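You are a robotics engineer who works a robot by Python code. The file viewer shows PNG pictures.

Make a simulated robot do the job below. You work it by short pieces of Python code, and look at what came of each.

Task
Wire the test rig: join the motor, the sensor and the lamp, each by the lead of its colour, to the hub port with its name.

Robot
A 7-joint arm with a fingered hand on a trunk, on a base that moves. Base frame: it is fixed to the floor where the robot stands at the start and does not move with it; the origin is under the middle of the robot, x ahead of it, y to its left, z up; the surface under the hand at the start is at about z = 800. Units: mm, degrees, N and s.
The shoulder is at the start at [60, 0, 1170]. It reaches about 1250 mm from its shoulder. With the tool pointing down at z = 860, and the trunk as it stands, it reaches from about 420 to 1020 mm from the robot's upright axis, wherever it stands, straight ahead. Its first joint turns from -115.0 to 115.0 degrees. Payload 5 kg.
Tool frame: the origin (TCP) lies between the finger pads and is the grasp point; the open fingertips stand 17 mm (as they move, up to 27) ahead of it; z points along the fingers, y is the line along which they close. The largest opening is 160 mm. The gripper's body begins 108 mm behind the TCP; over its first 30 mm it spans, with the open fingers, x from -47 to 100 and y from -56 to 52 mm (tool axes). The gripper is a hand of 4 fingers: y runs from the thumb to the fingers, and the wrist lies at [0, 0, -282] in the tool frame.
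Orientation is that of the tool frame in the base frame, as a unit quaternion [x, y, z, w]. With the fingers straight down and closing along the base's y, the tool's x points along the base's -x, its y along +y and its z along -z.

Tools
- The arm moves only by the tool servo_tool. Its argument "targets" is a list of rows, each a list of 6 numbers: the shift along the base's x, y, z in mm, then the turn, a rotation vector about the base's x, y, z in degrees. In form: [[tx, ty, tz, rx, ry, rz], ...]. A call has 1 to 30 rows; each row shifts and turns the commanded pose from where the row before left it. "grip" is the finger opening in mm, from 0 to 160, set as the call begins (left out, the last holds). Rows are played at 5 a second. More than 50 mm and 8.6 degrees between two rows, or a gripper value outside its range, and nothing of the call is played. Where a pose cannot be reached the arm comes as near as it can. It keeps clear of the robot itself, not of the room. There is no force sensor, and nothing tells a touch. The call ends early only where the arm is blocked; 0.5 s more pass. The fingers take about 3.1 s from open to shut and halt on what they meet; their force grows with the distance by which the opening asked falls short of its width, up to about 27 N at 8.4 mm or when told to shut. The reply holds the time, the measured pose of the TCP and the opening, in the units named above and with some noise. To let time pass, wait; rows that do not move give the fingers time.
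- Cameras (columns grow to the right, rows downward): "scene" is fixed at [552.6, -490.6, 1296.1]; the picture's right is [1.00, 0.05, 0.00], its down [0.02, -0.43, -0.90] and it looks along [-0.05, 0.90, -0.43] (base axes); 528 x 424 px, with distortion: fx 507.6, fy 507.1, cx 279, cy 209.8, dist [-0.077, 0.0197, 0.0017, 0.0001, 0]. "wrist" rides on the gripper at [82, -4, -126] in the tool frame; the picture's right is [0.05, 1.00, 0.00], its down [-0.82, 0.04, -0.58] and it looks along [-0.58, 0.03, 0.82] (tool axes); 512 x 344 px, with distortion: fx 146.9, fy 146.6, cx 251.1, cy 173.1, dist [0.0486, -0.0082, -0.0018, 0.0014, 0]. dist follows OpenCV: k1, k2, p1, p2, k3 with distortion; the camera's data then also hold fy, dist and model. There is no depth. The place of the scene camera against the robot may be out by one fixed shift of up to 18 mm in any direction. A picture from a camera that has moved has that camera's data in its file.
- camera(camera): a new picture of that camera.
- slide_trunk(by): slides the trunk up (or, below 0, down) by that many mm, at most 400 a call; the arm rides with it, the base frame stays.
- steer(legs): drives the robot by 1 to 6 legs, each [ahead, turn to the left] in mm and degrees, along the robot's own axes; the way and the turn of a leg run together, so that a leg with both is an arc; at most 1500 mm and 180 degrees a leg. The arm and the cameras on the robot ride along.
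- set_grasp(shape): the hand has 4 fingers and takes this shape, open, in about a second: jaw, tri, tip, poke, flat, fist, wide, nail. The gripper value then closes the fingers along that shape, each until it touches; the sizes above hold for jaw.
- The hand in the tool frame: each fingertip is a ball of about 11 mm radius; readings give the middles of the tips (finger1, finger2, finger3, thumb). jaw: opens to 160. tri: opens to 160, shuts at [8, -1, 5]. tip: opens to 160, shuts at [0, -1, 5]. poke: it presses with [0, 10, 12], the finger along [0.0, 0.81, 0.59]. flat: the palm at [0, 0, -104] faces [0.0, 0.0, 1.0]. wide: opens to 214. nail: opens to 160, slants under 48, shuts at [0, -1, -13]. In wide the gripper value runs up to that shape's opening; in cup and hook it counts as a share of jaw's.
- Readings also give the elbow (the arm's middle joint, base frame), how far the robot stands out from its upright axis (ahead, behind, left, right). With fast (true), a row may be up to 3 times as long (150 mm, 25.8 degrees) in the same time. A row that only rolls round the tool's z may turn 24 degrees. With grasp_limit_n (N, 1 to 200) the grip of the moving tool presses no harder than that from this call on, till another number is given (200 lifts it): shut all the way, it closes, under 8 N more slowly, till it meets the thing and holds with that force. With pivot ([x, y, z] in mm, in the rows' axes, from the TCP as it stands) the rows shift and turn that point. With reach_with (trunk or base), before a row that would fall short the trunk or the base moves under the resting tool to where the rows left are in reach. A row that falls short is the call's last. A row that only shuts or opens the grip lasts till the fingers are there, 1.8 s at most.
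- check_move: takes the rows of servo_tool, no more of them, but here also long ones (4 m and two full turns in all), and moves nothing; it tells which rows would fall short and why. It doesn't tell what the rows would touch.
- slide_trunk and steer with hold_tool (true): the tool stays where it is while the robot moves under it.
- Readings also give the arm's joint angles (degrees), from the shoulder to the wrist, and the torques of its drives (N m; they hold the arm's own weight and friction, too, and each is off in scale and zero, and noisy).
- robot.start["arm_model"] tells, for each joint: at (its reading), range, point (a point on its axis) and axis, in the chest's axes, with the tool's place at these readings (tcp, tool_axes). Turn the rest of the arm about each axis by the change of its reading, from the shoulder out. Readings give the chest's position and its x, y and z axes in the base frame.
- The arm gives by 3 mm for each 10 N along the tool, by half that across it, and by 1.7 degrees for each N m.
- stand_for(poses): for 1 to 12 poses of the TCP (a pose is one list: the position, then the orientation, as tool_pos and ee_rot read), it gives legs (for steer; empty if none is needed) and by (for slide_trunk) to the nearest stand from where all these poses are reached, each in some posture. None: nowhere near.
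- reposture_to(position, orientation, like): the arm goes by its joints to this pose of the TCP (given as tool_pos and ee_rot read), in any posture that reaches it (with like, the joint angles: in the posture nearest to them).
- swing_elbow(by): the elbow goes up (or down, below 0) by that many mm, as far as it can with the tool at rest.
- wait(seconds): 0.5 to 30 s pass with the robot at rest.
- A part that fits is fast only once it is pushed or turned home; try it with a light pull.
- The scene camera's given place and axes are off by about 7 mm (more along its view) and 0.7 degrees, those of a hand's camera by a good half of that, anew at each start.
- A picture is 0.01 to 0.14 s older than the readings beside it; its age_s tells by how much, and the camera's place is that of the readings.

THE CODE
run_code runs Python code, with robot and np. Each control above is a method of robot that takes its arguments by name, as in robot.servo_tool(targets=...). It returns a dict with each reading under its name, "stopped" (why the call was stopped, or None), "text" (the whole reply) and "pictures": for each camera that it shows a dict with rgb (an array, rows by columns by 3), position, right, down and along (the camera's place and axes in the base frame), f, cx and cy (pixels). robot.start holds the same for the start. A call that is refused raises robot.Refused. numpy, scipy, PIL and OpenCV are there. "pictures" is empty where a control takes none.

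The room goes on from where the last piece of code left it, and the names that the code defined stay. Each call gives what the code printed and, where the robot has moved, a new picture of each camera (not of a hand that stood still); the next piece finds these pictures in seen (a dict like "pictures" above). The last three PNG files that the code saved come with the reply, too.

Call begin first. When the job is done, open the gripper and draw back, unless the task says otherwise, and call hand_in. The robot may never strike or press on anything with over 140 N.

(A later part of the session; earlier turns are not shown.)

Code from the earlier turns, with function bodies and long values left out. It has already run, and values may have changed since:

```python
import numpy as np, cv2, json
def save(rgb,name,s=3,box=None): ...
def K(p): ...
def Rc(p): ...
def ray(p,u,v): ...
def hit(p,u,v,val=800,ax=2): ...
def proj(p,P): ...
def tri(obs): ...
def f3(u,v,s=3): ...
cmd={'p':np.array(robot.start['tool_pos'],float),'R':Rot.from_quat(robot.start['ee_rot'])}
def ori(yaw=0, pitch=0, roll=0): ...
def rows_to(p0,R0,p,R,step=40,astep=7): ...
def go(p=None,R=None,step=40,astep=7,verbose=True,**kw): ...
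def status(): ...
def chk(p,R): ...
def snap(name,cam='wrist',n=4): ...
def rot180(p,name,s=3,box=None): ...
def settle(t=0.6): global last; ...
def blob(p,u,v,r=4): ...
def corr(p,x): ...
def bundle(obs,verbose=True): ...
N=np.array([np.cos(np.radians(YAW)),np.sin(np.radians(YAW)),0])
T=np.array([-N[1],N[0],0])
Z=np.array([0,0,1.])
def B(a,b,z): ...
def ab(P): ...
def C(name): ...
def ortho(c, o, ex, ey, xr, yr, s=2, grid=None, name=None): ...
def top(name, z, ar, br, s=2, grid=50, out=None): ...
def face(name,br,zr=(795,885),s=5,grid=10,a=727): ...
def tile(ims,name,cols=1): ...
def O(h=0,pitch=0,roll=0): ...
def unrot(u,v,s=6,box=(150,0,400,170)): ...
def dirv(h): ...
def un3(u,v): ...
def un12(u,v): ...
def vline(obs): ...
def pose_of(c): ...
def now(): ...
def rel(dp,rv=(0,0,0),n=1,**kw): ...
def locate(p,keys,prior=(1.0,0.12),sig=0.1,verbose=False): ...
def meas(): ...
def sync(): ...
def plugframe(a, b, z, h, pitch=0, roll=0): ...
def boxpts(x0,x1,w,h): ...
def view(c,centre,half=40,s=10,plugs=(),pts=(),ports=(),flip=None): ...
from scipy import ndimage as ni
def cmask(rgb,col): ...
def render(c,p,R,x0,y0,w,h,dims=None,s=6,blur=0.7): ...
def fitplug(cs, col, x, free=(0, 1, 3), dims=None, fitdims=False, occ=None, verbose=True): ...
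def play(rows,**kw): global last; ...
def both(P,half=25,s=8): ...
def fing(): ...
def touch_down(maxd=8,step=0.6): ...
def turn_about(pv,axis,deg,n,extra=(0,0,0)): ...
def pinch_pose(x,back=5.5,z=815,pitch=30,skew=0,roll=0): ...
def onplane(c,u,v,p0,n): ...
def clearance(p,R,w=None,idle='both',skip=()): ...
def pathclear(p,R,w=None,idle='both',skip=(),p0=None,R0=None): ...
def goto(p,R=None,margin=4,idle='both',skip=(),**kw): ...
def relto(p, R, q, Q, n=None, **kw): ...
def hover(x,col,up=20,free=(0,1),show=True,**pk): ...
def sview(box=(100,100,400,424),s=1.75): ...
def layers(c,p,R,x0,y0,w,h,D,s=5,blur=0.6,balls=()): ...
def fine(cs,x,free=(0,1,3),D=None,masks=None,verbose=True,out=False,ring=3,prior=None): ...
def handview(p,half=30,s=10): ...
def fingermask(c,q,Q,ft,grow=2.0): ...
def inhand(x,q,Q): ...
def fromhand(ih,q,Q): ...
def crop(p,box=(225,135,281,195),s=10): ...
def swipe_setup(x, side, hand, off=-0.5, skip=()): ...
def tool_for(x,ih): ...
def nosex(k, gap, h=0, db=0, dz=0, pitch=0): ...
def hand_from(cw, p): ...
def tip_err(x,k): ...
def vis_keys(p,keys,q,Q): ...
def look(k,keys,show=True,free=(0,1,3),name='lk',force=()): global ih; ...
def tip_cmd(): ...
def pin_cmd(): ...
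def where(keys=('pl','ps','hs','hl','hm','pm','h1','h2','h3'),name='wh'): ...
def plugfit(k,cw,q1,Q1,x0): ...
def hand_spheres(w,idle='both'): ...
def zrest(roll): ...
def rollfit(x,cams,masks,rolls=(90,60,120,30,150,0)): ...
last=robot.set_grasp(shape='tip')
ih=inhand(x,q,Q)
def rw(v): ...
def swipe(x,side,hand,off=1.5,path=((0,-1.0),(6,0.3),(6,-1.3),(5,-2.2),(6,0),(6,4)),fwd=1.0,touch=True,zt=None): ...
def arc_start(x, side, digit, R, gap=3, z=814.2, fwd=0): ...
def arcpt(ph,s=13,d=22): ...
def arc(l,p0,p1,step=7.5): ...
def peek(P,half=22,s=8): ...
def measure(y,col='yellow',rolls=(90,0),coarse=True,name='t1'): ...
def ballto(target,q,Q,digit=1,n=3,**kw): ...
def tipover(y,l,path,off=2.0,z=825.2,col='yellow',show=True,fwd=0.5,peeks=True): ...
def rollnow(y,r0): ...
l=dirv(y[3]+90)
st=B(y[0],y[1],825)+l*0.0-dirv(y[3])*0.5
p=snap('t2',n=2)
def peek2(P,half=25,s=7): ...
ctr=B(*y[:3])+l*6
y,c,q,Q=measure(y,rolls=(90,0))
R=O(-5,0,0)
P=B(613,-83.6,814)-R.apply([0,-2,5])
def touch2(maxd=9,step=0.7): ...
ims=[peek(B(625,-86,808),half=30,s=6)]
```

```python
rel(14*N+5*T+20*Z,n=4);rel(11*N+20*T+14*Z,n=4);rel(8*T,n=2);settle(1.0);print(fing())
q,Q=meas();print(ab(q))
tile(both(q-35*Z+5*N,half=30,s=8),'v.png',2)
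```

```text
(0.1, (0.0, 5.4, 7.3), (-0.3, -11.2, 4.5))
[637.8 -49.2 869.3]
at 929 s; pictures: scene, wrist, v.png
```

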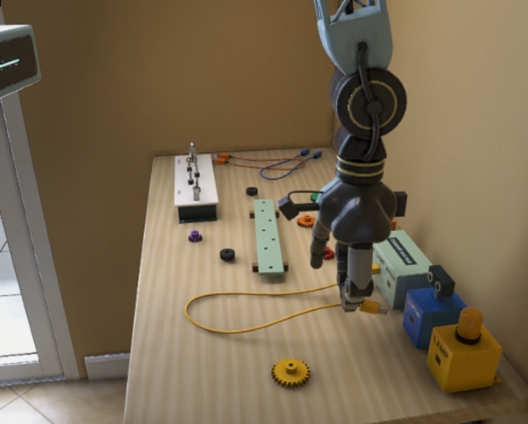

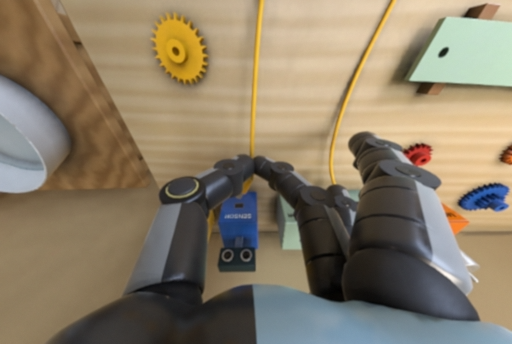

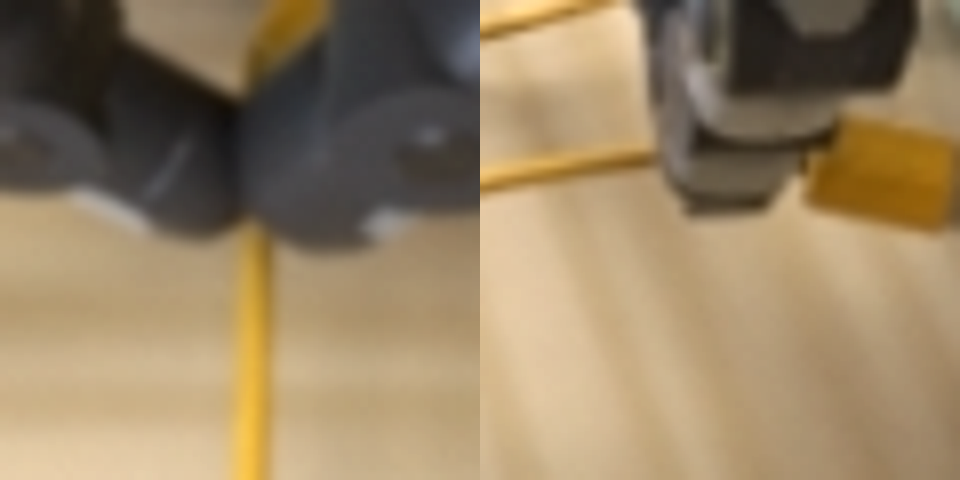

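```python
rel([0,0,0],grip=0,grasp_limit_n=1.5);settle(0.8);print(fing())
q,Q=meas();ims=[view(C(snap('tmps','scene',2)),q-25*Z+15*N,half=35,s=7)]
rel(-30*N,n=1);settle(1.0);print(fing())
q,Q=meas();print(ab(q));ims.append(view(C(snap('tmps','scene',2)),q-25*Z+15*N,half=35,s=7))
tile(ims,'v.png',2)
```

```text
(0.1, (0.6, 6.7, 8.8), (-0.7, -10.7, 5.3))
(0.1, (0.6, 6.7, 8.8), (-0.7, -10.7, 5.3))
[610.1 -48.  869.9]
at 932 s; pictures: scene, wrist, v.png
```

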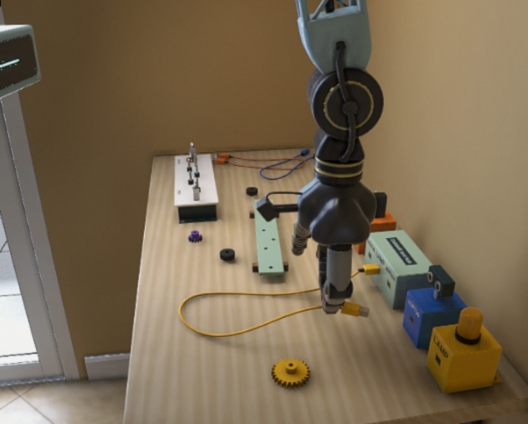

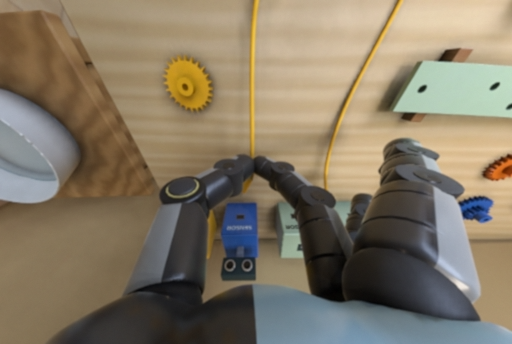

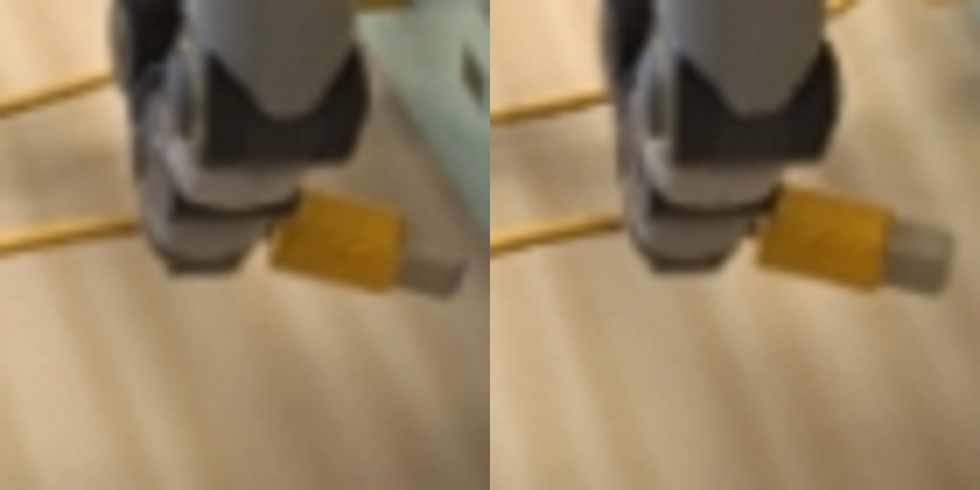

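```python
rel([0,0,0],grip=0,grasp_limit_n=10);settle(0.6)
sync();R=O(-5,0,65);pv=cmd['p']+cmd['R'].apply([0,-2,11]);P=pv-R.apply([0,-2,11])
print(clearance(P,R,idle='both')[:3]);chk(P,R)
```

```text
[(20.6, 'table', 'thumb'), (22.4, 'ygear', 'thumb'), (78.2, 'dome', 'back')]
every row is in reach
fingertips at the last pose, as now bent (base frame): [[570.0, 118.0, 956.0], [604.0, 88.0, 867.0], [629.0, 126.0, 953.0], [606.0, 78.0, 854.0]]
at 934 s; pictures: scene, wrist
```

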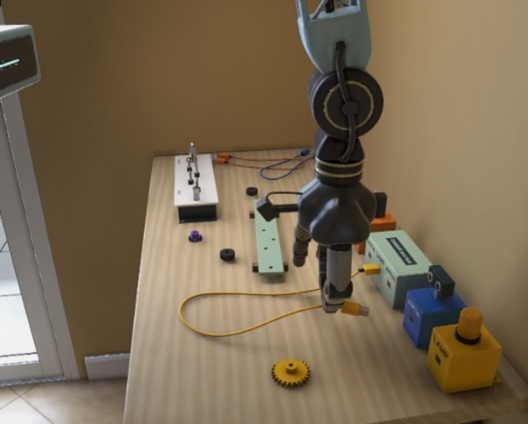

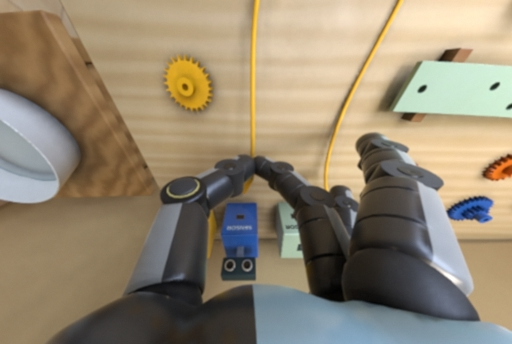

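```python
ims=[]
for ro in (35,65):
    R=O(-5,0,ro);P=pv-R.apply([0,-2,11]);goto(P,R,it=0,idle='both',astep=4);settle(0.8);print(fing(),last['elbow'])
    ims+=both(pv+20*N-10*Z,half=32,s=7)
tile(ims,'v.png',2)
```

```text
at [608.2 -55.3 868.5] err [-1.3 -0.6 -0.6] [ 0.2 -0.2 -0. ] w 0.1 q [35.2, 65.9, 32.6, 111.2, 6.3, 22.7, -120.6] t 935.9
(0.1, (-0.2, 6.4, 7.8), (-0.2, -10.7, 5.1)) [457.4, -256.2, 1490.9]
at [607.9 -58.7 866.4] err [-1.2  0.5  1. ] [-0.1  0.2  0.2] w 0.1 q [50.7, 85.8, 42.4, 98.2, 7.8, 46.1, -132.6] t 938.8
(0.1, (-0.2, 6.4, 7.8), (-0.2, -10.7, 5.1)) [399.8, -368.1, 1326.2]
at 940 s; pictures: scene, wrist, v.png
```

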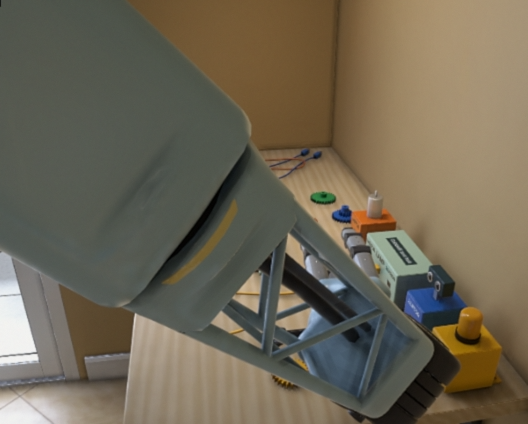

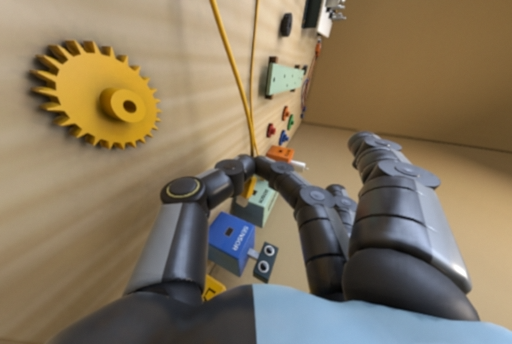

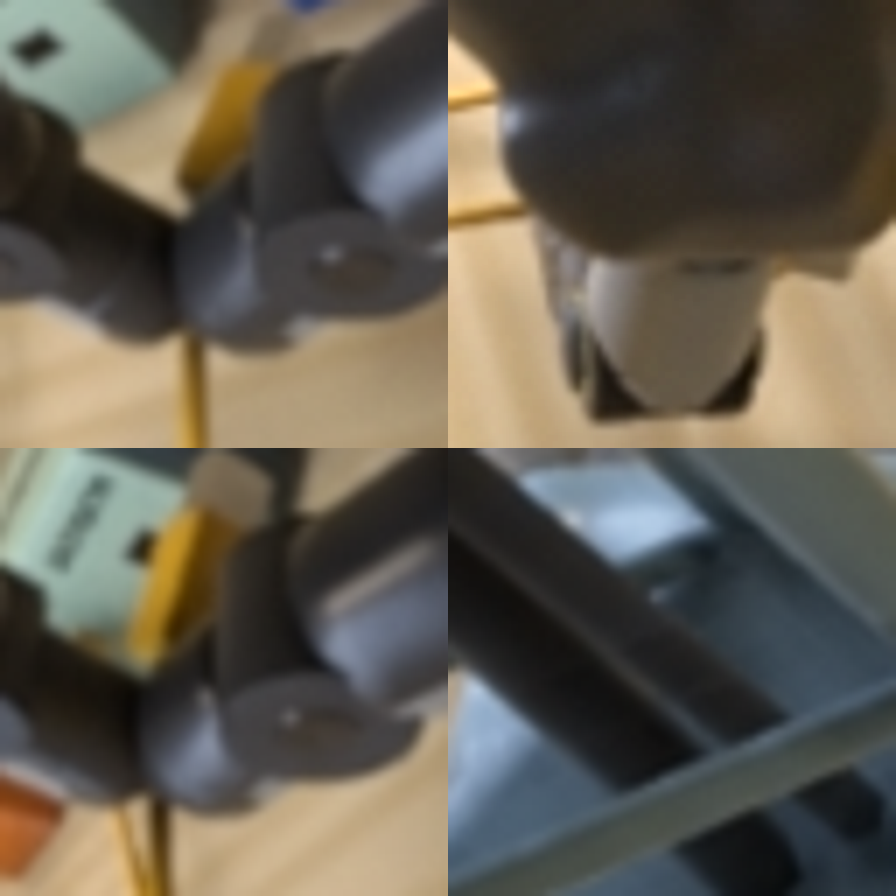

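```python
p=snap('r65',n=6);c=C(p);q,Q=pose_of(p);m=fingermask(c,q,Q,last['fingertips'],grow=3)
pvw=q+Q.apply([-4.5,-2,11]);res=[]
import io,contextlib
for h in(-5,-18):
  for pit in(-8,-22):
    for ro in(90,120,150):
        R_=plugframe(0,0,0,h,pit,ro)[1];ce=ab(pvw+R_.apply([22,0,0]));f=io.StringIO()
        with contextlib.redirect_stdout(f): x=fine([c],np.array([*ce,h,pit,ro]),free=(0,2,3,4,5),masks=[m])
        res.append((float(f.getvalue().split()[-1]),x.round(1).tolist()))
res.sort();[print(r) for r in res[:5]];x=np.array(res[0][1]);print(ab(pvw))
tile([view(c,B(*x[:3]),half=22,s=12,plugs=[plugframe(*x)]),view(c,B(*x[:3]),half=22,s=12)],'v.png',2)
```

```text
(0.17, [630.7, -51.7, 851.1, 6.7, -21.0, 88.7])
(0.25, [628.6, -51.7, 854.0, 10.7, -18.1, 174.4])
(0.3, [634.7, -56.7, 856.4, -22.7, -8.1, 176.9])
(0.31, [632.2, -51.9, 848.8, -6.9, -1.8, 100.0])
(0.31, [634.7, -56.3, 851.3, -15.5, -19.2, 186.0])
[613.1 -50.  859.4]
at 940 s; pictures: v.png
```

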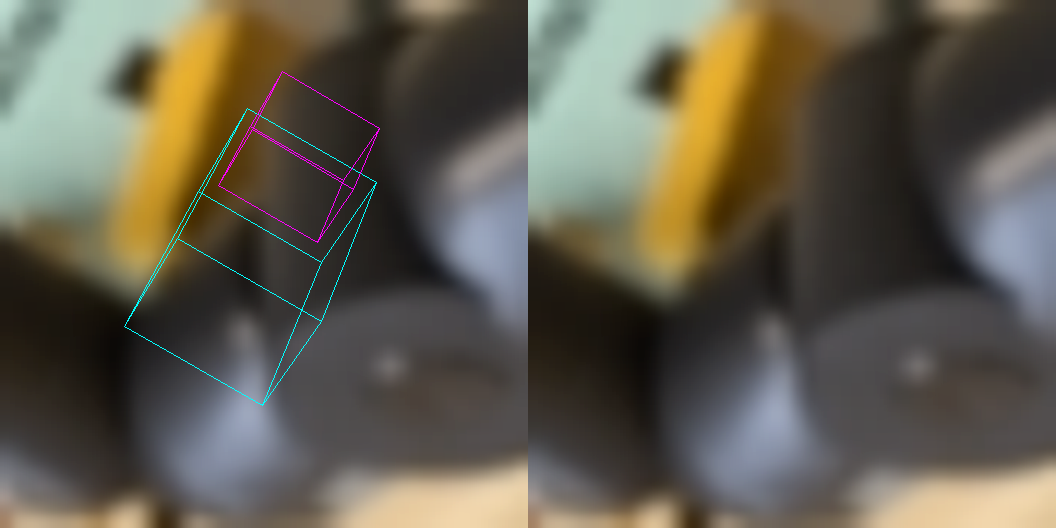

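```python
ims=[]
for ro in (30,0):
    R=O(-5,0,ro);P=pv-R.apply([0,-2,11]);goto(P,R,it=0,idle='both',astep=4);settle(0.8);print(fing(),last['elbow'])
    ims+=[view(C(snap('tmp','wrist',4)),pv+22*N-3*Z,half=22,s=10),view(C(snap('tmps','scene',4)),pv+22*N-3*Z,half=22,s=10)]
tile(ims,'v.png',2)
```

```text
at [609.6 -54.4 869.5] err [ 0.  -0.6  0. ] [ 0.2 -0.2 -0.1] w 0.1 q [31.0, 63.0, 30.2, 112.7, 4.2, 19.6, -115.4] t 942.0
(0.1, (0.0, 6.1, 6.3), (-0.2, -10.7, 5.1)) [467.8, -217.3, 1518.3]
at [611.5 -48.1 870.4] err [ 1.4 -0.   0.5] [-0.1  0.1 -0. ] w 0.1 q [-10.6, 52.1, -1.2, 116.5, 4.2, 11.4, -92.3] t 945.1
(0.1, (0.0, 6.1, 6.3), (-0.2, -10.7, 5.1)) [474.9, 76.6, 1593.7]
at 946 s; pictures: scene, wrist, v.png
```

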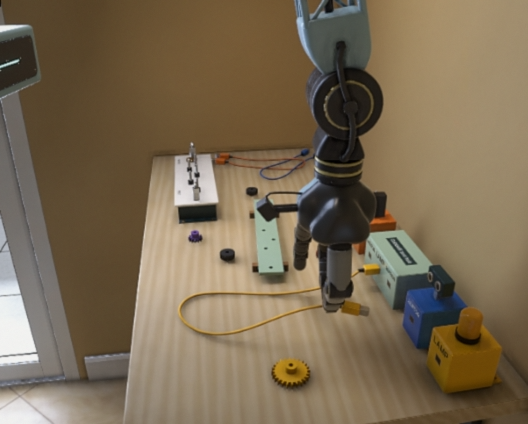

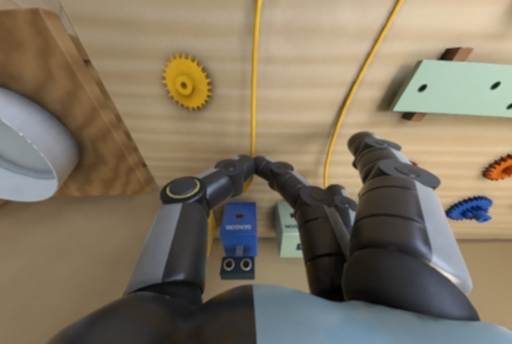

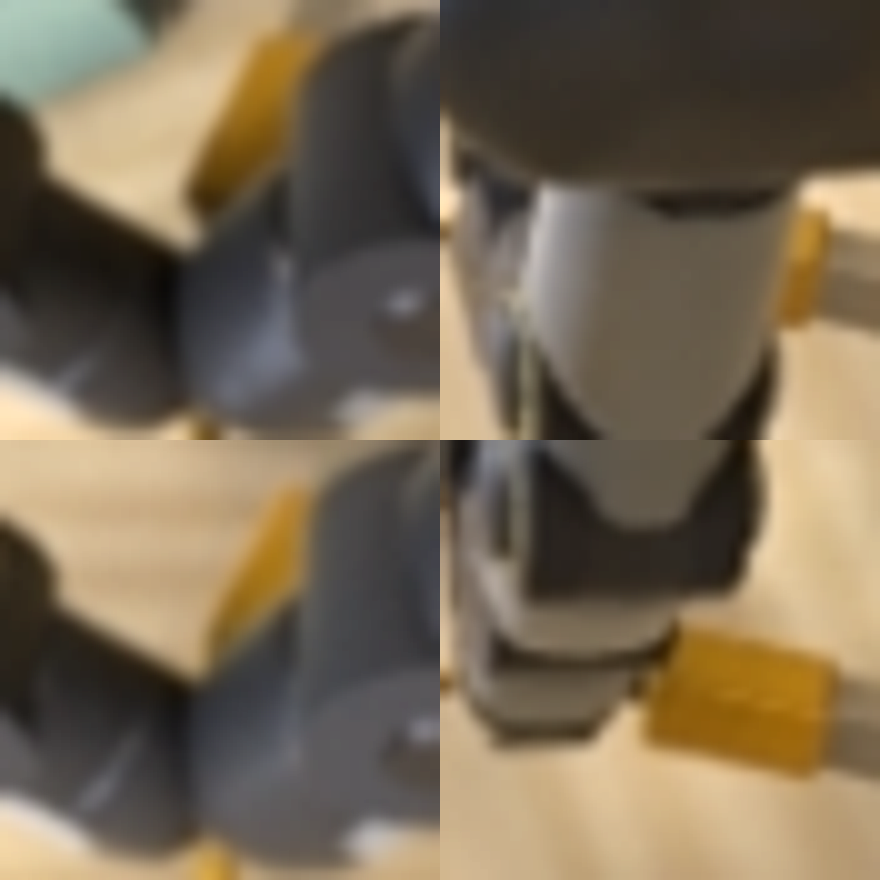

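```python
goto(B(600,-45,845),O(3),it=0,idle='in');goto(B(598,-45,821.5),O(3),it=0,idle='in',margin=1,step=6)
rel([0,0,0],grip=26);settle(0.8)
rel(22*Z+20*N-8*T,n=3);settle(0.5)
y=np.array([630,-57,808.8,-20,0,90.]);y,c,q,Q=measure(y,rolls=(90,110,0))
tile([view(c,B(*y[:3]),half=30,s=8,plugs=[plugframe(*y)]),view(C(snap('tmps','scene',2)),B(*y[:3]),half=30,s=8)],'v.png',2)
```

```text
at [600.  -46.  843.3] err [-0.  -1.  -1.7] [0.3 0.1 0.1] w 0.1 q [-9.3, 54.7, 0.3, 116.9, 0.0, 8.4, -96.6] t 946.8
at [598.1 -44.7 820.6] err [ 0.1  0.3 -0.9] [-0.1 -0.2  0.1] w 0.1 q [-9.9, 57.3, -0.2, 116.1, -0.2, 6.4, -96.0] t 948.2
(0.25, [627.7, -51.6, 808.8, -11.1, 0.0, 89.2])
(0.27, [626.8, -50.9, 810.4, -8.1, 0.0, 102.8])
(0.31, [628.5, -51.3, 807.3, -10.1, 0.0, -5.2])
at 952 s; pictures: scene, wrist, v.png
```

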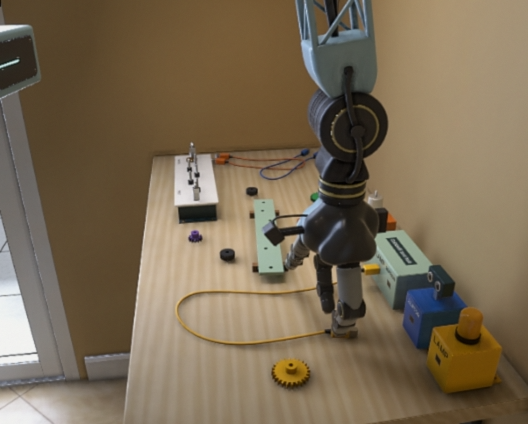

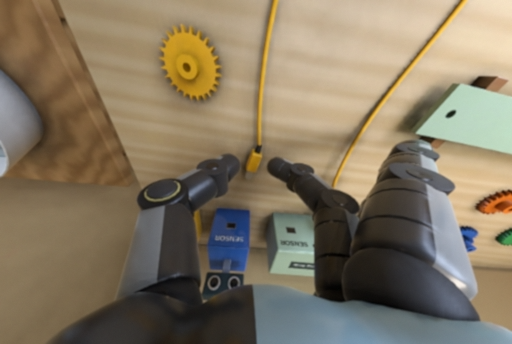

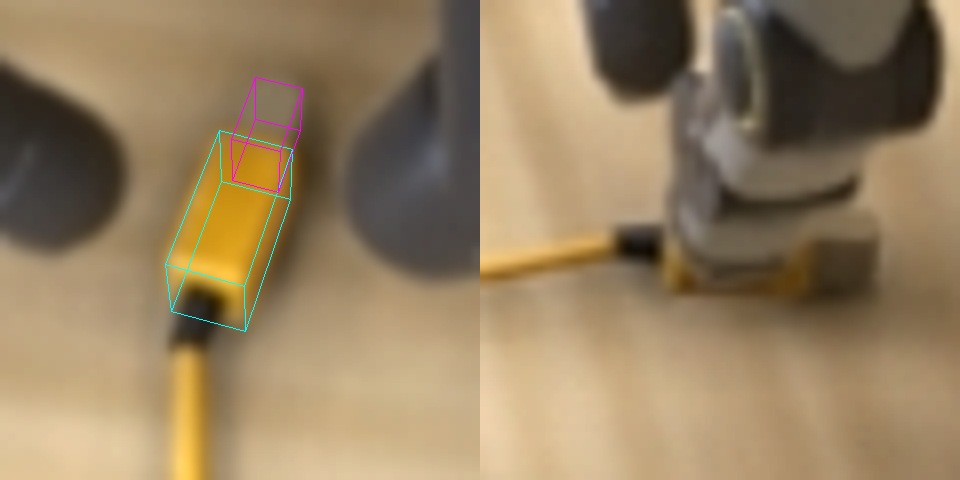

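```python
y[5]=90;y[2]=808.8
R=O(8,0,0);goto(B(612,-58,845),R,it=0,idle='out');rel([0,0,0],grip=50);settle(0.8)
p=snap('t1',n=2);q,Q=pose_of(p)
st=B(y[0],y[1],814.5)-dirv(y[3])*5+dirv(y[3]+90)*20
print(clearance(st-Q.apply(last['fingertips'][1]),Q,idle='out')[:3])
ballto(st+20*Z,q,Q);rel(-20*Z,n=3);rel(dirv(-95)*28,n=6);rel(T*5+22*Z,n=3);rel([0,0,0],grip=28);rel(T*14,n=2);settle(0.5)
y[1]-=24;y[3]=-5;y,c,q,Q=measure(y,rolls=(90,0))
tile([view(c,B(*y[:3]),half=30,s=8,plugs=[plugframe(*y)])],'v.png',1)
```

```text
at [612.2 -57.4 844.6] err [ 0.2  0.6 -0.4] [-0.2  0.2 -0.3] w 26.9 q [-8.1, 55.1, 0.6, 114.9, -3.4, 10.2, -98.9] t 952.5
[(2.3, 'table', 'finger'), (35.0, 'p_hl', 'idleO'), (36.4, 'board0', 'idleO')]
(0.3, [625.4, -78.2, 808.8, -19.3, 0.0, 90.8])
(0.4, [626.0, -78.6, 807.3, -20.9, 0.0, -10.4])
at 962 s; pictures: scene, wrist, v.png
```

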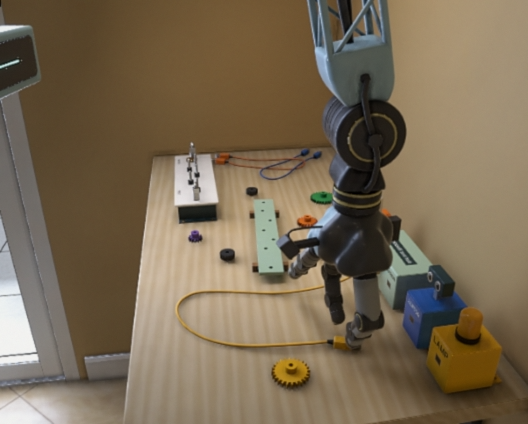

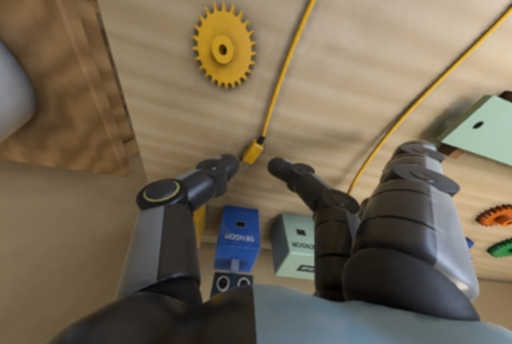

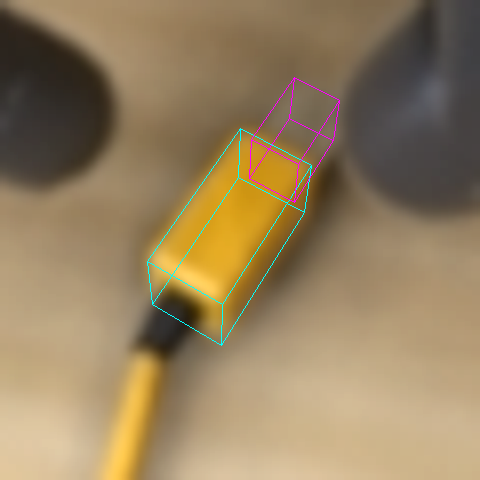

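```python
def pick(y,back=2,skew=4,force=12,press=1.0,lift=18,idle='both',skip=(),col='yellow'):
    global ih
    P,R=pinch_pose(y,back=back,z=814,pitch=0,skew=skew)
    cl=[k for k in clearance(P,R,idle=idle,skip=skip) if k[1]!='table'][:2];print(cl)
    if cl[0][0]<1.5: raise RuntimeError('no room')
    goto(P+20*Z,R,it=0,idle='out',skip=skip,margin=1.5);settle(0.5)
    p=snap('t1');c=C(p);q,Q=pose_of(p);y2=fine([c],y,masks=[fingermask(c,q,Q,last['fingertips'])])
    P,R=pinch_pose(y2,back=back,z=814,pitch=0,skew=skew);P=P+R.apply([0,1.0,0])
    relto(P+3.5*Z,R,q,Q);settle(0.5)
    p=snap('t2');c=C(p);q,Q=pose_of(p);y3=fine([c],y2,masks=[fingermask(c,q,Q,last['fingertips'])],verbose=False)
    e=inhand(y3,q,Q)[0];print('inhand before',e)
    d=Q.apply([e[0]+back,e[1]+1.5,0]);d[2]=0
    if np.linalg.norm(d)>1.2: rel(d)
    touch2();rel([0,0,-press])
    rel([0,0,0],grip=0,grasp_limit_n=force);settle(1.4);print(fing())
    rel([0,0,4],n=2);rel([0,0,lift-4],n=3);settle(0.5);print(fing())
    p=snap('g1');c=C(p);q,Q=pose_of(p)
    x=y3.copy();x[2]=q[2]-(11.5 if y[5]==0 else 10.2);x[3]+=skew/2;x=fine([c],x,masks=[fingermask(c,q,Q,last['fingertips'])]);ih=inhand(x,q,Q)
    print('inhand',ih[0],'skew %.1f'%((Q*O(0).inv()).as_rotvec(degrees=True)[2]-x[3]))
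    tile([view(c,B(*x[:3]),half=25,s=9,plugs=[plugframe(*x)]),view(C(snap('tmps','scene',2)),B(*x[:3]),half=25,s=9,plugs=[plugframe(*x)])],'v.png',2)
    return x
y[5]=90;y[2]=808.8
x=pick(y,back=1,skew=5,force=14)
```

```text
[(6.8, 'p_hl', 'idleO'), (31.0, 'hub', 'idleO')]
at [625.1 -74.6 840.1] err [0.5 2.8 1.1] [-0.1  0.3 -0.1] w 27.8 q [-8.2, 56.0, -1.7, 112.7, 6.6, 11.5, -87.7] t 963.1
fine [624.  -77.1 808.8 -19.8   0.   90.   25.   15.   12.   12.5  12.    8.    9.5] cost/px 0.35
inhand before [-1.1 -2.  14.6]
touch after 6.3 [623.4 -75.3 818. ] (27.7, (0.3, 24.2, 5.9), (-0.3, -25.7, 4.7))
(9.0, (0.5, 11.6, 5.9), (-0.6, -18.4, 3.5))
(9.0, (0.5, 11.6, 5.9), (-0.6, -18.4, 3.5))
fine [625.2 -78.6 823.6 -18.4   0.   90.   25.   15.   12.   12.5  12.    8.    9.5] cost/px 0.34
inhand [-1.6 -2.4 10.2] skew 3.2
at 975 s; pictures: scene, wrist, v.png
```

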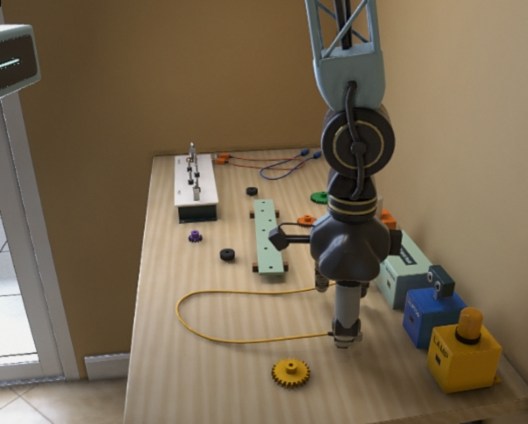

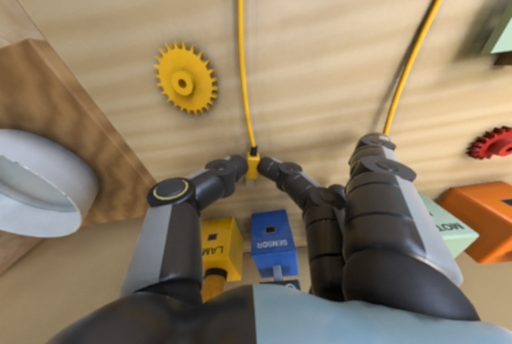

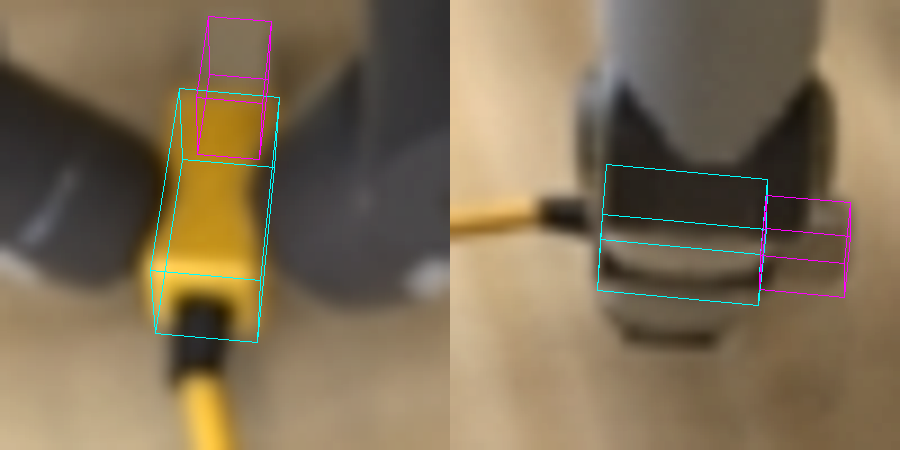

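```python
goto(B(590,-50,950),O(0),it=0,idle='in',step=25)
goto(B(515,-20,1140),O(0),it=0,idle='in',step=25);settle(1.0);print(fing())
```

```text
at [588.4 -50.  947.4] err [-1.6 -0.  -2.6] [-0.5  0.   0.4] w 9.0 q [-10.9, 42.5, -1.7, 122.4, 2.9, 15.3, -96.7] t 976.2
at [ 518.5  -21.  1140.6] err [ 3.5 -1.   0.6] [ 0.2  0.1 -0. ] w 8.3 q [-14.7, 15.9, -2.8, 132.1, 1.6, 32.0, -92.5] t 978.6
(8.3, (0.5, 11.6, 5.9), (0.6, -17.6, 4.5))
at 980 s; pictures: scene, wrist
```

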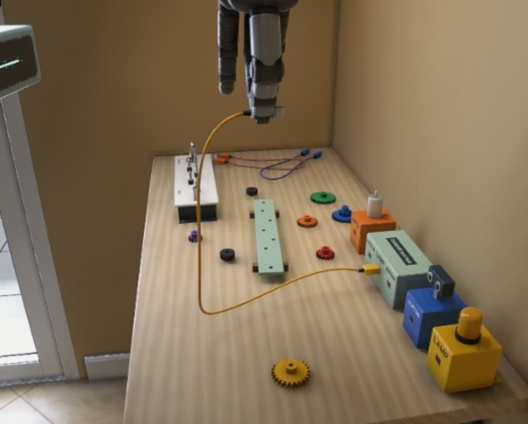

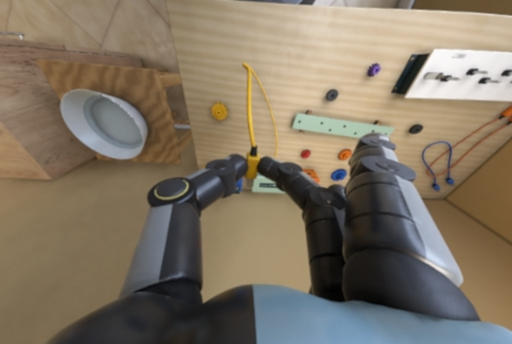

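```python
goto(B(590,-60,950),O(0),it=0,idle='in',step=20)
goto(B(625,-70,840),O(0),it=0,idle='in',step=15);goto(B(625,-70,819.5),O(0),it=0,idle='in',step=6,margin=0)
rel([0,0,0],grip=26);settle(0.8)
rel(30*Z,n=3);goto(B(520,-10,930),O(0),it=0,idle='out');settle(0.5)
p=snap('t1');top('t1',804,(340,740),(-160,160),s=2.5,grid=20).save('v.png')
```

```text
at [585.8 -59.4 953.6] err [-4.2  0.6  3.6] [ 0.  -0.2 -0. ] w 8.3 q [-8.7, 41.6, -0.8, 122.9, 2.3, 15.3, -97.0] t 982.7
at [628.2 -70.7 838.5] err [ 3.2 -0.7 -1.5] [ 0.1 -0.3 -0.1] w 8.3 q [-7.9, 56.3, -0.7, 112.5, 3.4, 10.9, -98.7] t 985.3
at [623.2 -69.6 819.1] err [-1.8  0.4 -0.4] [ 0.1  0.3 -0.1] w 8.3 q [-7.8, 58.4, -0.5, 111.7, 3.1, 10.1, -98.5] t 986.4
at [521.  -10.4 931.1] err [ 1.  -0.4  1.1] [ 0.   0.  -0.1] w 27.6 q [-14.0, 41.9, -0.5, 131.4, 3.4, 6.6, -92.7] t 991.2
at 992 s; pictures: scene, wrist, v.png
```

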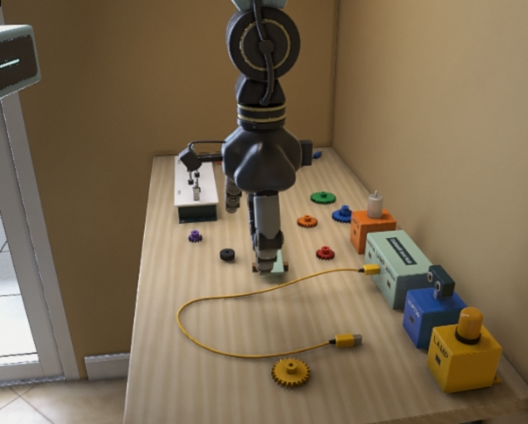

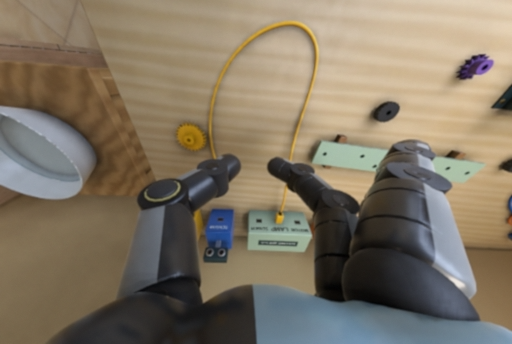

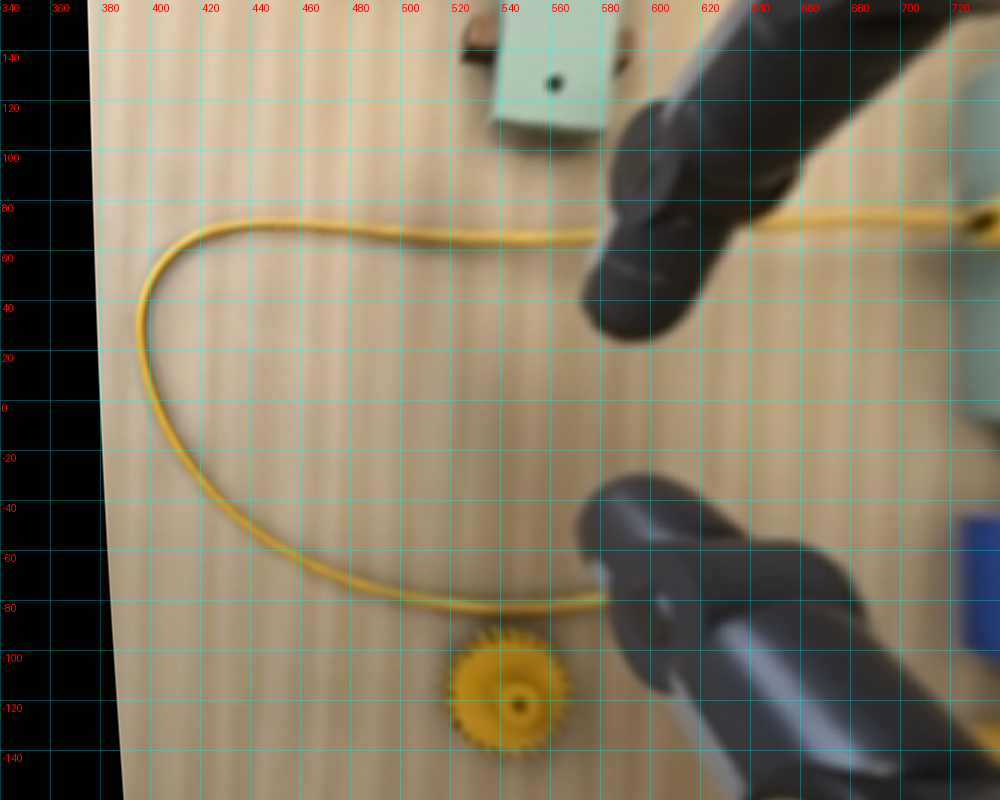

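```python
R=O(-38);P=B(440,-50,814)-R.apply([0,-2,5]);print(clearance(P,R)[:3]);chk(P,R)
goto(P+25*Z,R,it=0,idle='out');settle(0.5)
def cord_off(col,back=(8,25),z=803.7,name='t1'):
    # lateral place of the cord in the tool frame, just behind the tips
    p=snap(name,n=3);c=C(p);q,Q=pose_of(p);hx=-Q.apply([1,0,0]);hy=Q.apply([0,1,0]);o=np.array([q[0],q[1],z]);out=[]
    m=cmask(c['rgb'],col)
    for s in np.linspace(-back[1],back[0],8):
        ys=np.arange(-14,14,0.25);uv=proj(c,o+hx*s+ys[:,None]*hy);v=ni.map_coordinates(m,[uv[:,1],uv[:,0]],order=1)
        w=np.clip(v-(np.median(v)+v.max())/2,0,None);out.append((s,(w*ys).sum()/w.sum(),v.max()-np.median(v)))
    out=np.array(out);k=np.polyfit(out[:,0],out[:,1],1);print('cord y %.1f slope %.1f deg'%(k[1],np.degrees(np.arctan(k[0]))),out[:,1].round(1));return k[1],np.degrees(np.arctan(k[0])),q,Q
yo,sl,q,Q=cord_off('yellow')
```

```text
[(1.0, 'table', 'thumb'), (30.7, 'board0', 'idleO'), (82.6, 'ygear', 'idleI')]
every row is in reach
fingertips at the last pose, as now bent (base frame): [[466.0, 177.0, 831.0], [452.0, 77.0, 813.0], [521.0, 155.0, 834.0], [431.0, 32.0, 815.0]]
at [442.9 -46.5 844.1] err [1.7 2.  0.1] [-0.2 -0.1  0.2] w 27.6 q [-3.9, 53.3, 4.3, 137.1, 19.4, -11.0, -77.8] t 993.4
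cord y -5.7 slope -4.1 deg [-3.2 -4.2 -4.8 -5.3 -5.7 -5.8 -5.8 -5.6]
at 994 s; pictures: scene, wrist
```

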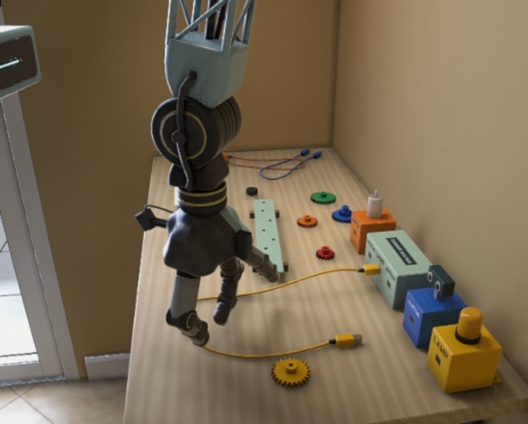

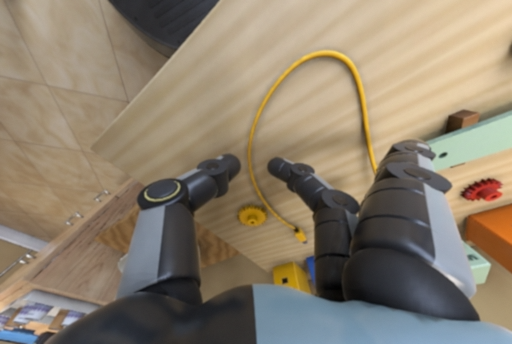

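```python
def catch(yo,q,Q,force=10,lift=30):
    rel(Q.apply([0,yo+2,0])*[1,1,0]+Z*(822.5-q[2]),n=4);settle(0.5)
    touch2();rel([0,0,-1.5])
    rel([0,0,0],grip=0,grasp_limit_n=force);settle(1.3);print(fing())
    rel([0,0,4],n=2);rel([0,0,lift-4],n=4);settle(0.5);print(fing())
catch(yo,q,Q)
```

```text
touch after 5.6 [440.2 -50.  819.3] (25.6, (-0.2, 22.6, 5.8), (0.0, -25.3, 3.6))
(0.1, (-0.1, 6.1, 8.1), (-0.1, -14.1, 4.9))
(0.1, (-0.2, 8.5, 6.5), (-0.1, -10.8, 3.9))
at 1004 s; pictures: scene, wrist
```

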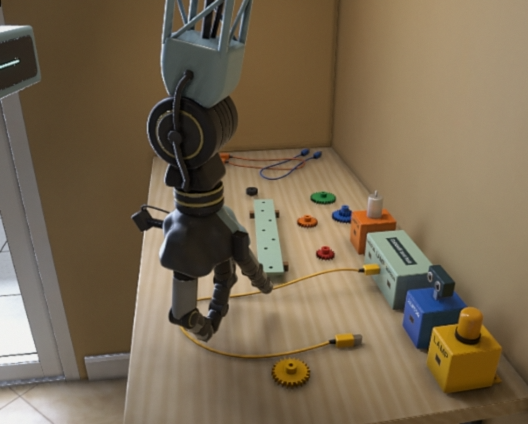

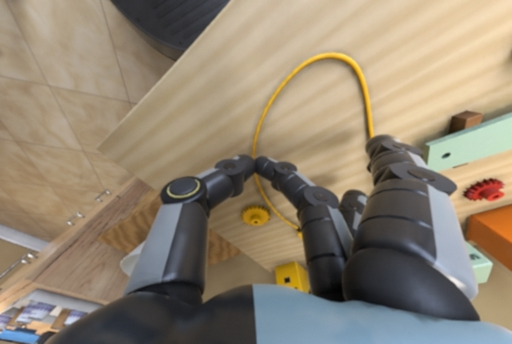

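```python
rel([0,0,0],grip=40);settle(0.6)
goto(B(520,-10,950),O(-90),it=0,idle='out')
goto(B(600,40,930),O(-179),it=0,idle='out')
R=O(-179);P=B(655,61,826);print(clearance(P,R)[:4])
goto(P+45*Z,R,it=0,idle='out');settle(0.5)
p=snap('t1');c=C(p);cs=C(snap('tmps','scene',3))
# height of the cord: take b from the wrist picture, z from the scene picture
ms=cmask(cs['rgb'],'yellow')
for a in (680,660,640,620,600,570):
    zs=np.arange(800,850,0.5);uv=proj(cs,[B(a,61,z) for z in zs]);v=ni.map_coordinates(ms,[uv[:,1],uv[:,0]],order=1);z=zs[v.argmax()]
    bs=np.arange(40,80,0.5);uv=proj(c,[B(a,b,z) for b in bs]);v2=ni.map_coordinates(cmask(c['rgb'],'yellow'),[uv[:,1],uv[:,0]],order=1)
    print(a,'z',z,'b',bs[v2.argmax()],round(v.max(),2),round(v2.max(),2))
```

```text
at [519.8  -9.2 950.4] err [-0.2  0.8  0.4] [ 0.1  0.  -0.3] w 40.4 q [-26.2, 40.3, -14.1, 132.1, 47.9, 12.4, -44.6] t 1010.3
at [602.   40.4 928.2] err [ 2.   0.4 -1.8] [-0.1  0.3  0.2] w 40.4 q [-49.6, 53.5, -37.2, 119.4, 66.8, 32.0, 37.7] t 1013.3
[(8.0, 'table', 'thumb'), (27.7, 'sensor', 'idleO'), (28.0, 'hub', 'idleI'), (31.7, 'p_hl', 'thumb')]
at [655.4  60.9 869.8] err [ 0.4 -0.1 -1.2] [ 0.1 -0.1 -0.2] w 40.4 q [-48.2, 61.5, -35.1, 109.5, 67.6, 33.1, 42.1] t 1014.4
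680 z 841.0 b 61.5 0.23 0.53
660 z 828.5 b 60.5 0.11 0.5
640 z 840.0 b 60.5 0.46 0.42
620 z 836.5 b 60.0 0.48 0.44
600 z 831.0 b 60.0 0.48 0.46
570 z 822.5 b 61.0 0.46 0.39
at 1015 s; pictures: scene, wrist
```

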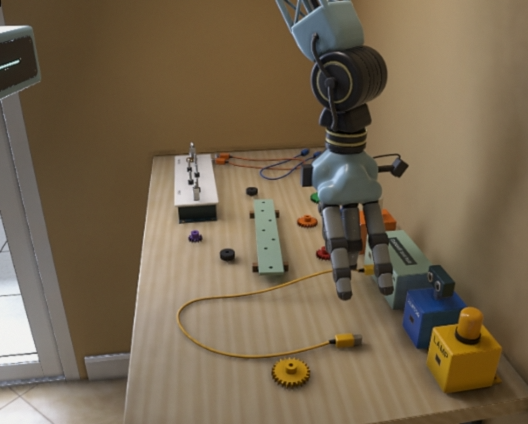

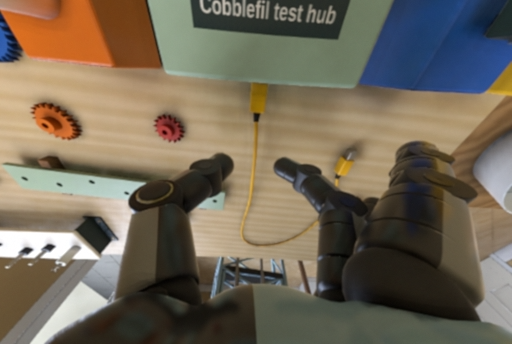

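```python
goto(B(655,60,829),R,it=0,idle='both',step=12)
rel([0,0,0],grip=0,grasp_limit_n=8);settle(1.2);print(fing())
goto(B(600,50,875),R,it=0,idle='in',step=15)
goto(B(520,20,960),R,it=0,idle='in',step=15);settle(0.5);print(fing(),last['joint torques'])
```

```text
at [654.6  59.5 830. ] err [-0.4 -0.5  1. ] [-0.1  0.1  0.1] w 40.4 q [-46.3, 65.3, -32.6, 107.7, 71.1, 31.1, 39.0] t 1016.1
(0.0, (0.1, 7.5, 5.8), (-0.7, -10.7, 3.5))
at [600.1  50.7 875.1] err [0.1 0.7 0.1] [-0.  0.  0.] w 0.0 q [-47.1, 57.9, -32.2, 117.9, 73.6, 28.0, 33.1] t 1021.0
at [518.9  19.1 959.2] err [-1.1 -0.9 -0.8] [-0.1  0.1  0.1] w 0.0 q [-48.3, 45.1, -35.4, 132.2, 71.9, 25.5, 27.5] t 1023.3
(0.0, (0.1, 7.5, 5.8), (0.2, -10.0, 3.5)) [-0.69, -30.55, -6.13, -3.29, 0.03, -0.07, -0.27]
at 1024 s; pictures: scene, wrist
```

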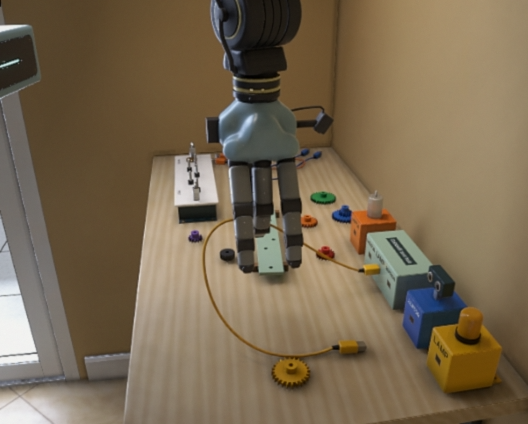

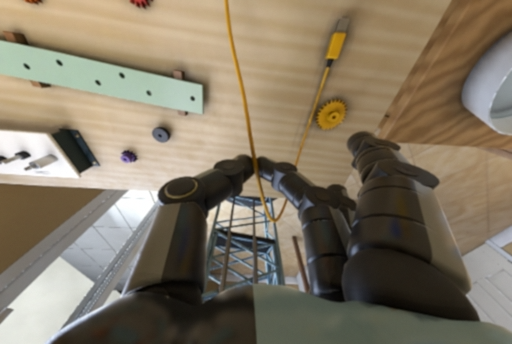

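```python
y=np.array([628,-84,807.3,-8,0,0.])
def meas2(y,col='yellow',rolls=(0,90,45,135),scene=True):
    p=snap('t1');c=C(p);q,Q=pose_of(p);m=fingermask(c,q,Q,last['fingertips']);cs=C(snap('tmps','scene',3))
    y=fitplug([c],col,y,verbose=False);y=rollfit(y,[c,cs] if scene else [c],[m,None] if scene else [m],rolls=rolls)
    tile([view(c,B(*y[:3]),half=25,s=9),view(cs,B(*y[:3]),half=25,s=9)],'v.png',2);return y
y=meas2(y)
```

```text
(0.23, [628.3, -84.9, 807.3, -0.4, 0.0, -9.5])
(0.27, [628.1, -85.2, 808.8, -1.5, 0.0, 91.1])
(0.29, [628.0, -86.0, 810.8, -1.1, 0.0, 137.2])
(0.38, [627.9, -85.1, 810.8, -0.6, 0.0, 46.9])
at 1024 s; pictures: v.png
```

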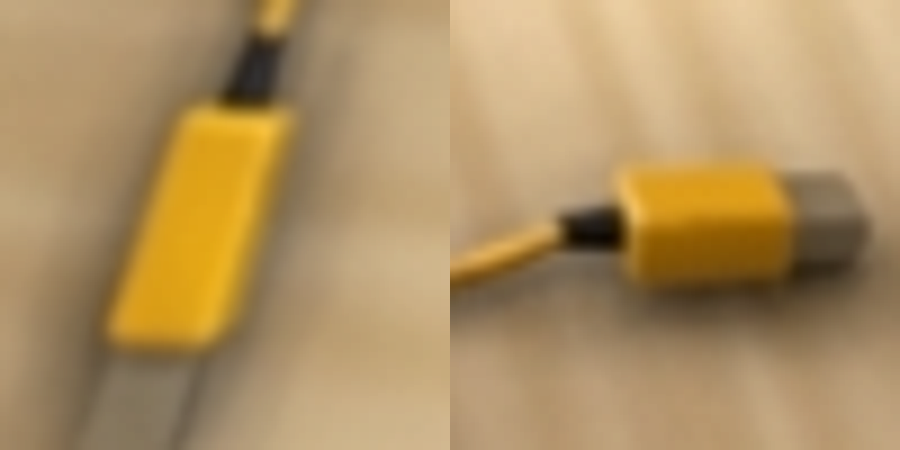

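```python
ims=[]
for a,b,z in ((530,10,910),(545,10,870),(560,15,838)):
    goto(B(a,b,z),R,it=0,idle='in',step=8);settle(0.5)
    ims.append(sview(box=(130,180,400,400),s=2))
    ims.append(view(C(snap('tmp',n=2)),B(*y[:3]),half=27,s=8))
tile(ims,'v.png',2)
```

```text
at [530.9  11.2 908.7] err [ 0.9  1.2 -1.3] [-0.1  0.   0.1] w 0.0 q [-43.2, 50.5, -30.2, 129.2, 79.3, 23.2, 20.3] t 1025.8
at [544.   10.5 870.8] err [-1.   0.5  0.8] [-0.   0.1  0.1] w 0.0 q [-40.5, 55.1, -27.4, 125.8, 84.1, 22.3, 16.3] t 1028.0
at [560.4  14.3 836.9] err [ 0.4 -0.7 -1.1] [-0.1 -0.3 -0.4] w 0.0 q [-39.7, 59.1, -26.0, 122.1, 86.8, 22.0, 15.6] t 1030.1
at 1031 s; pictures: scene, wrist, v.png
```

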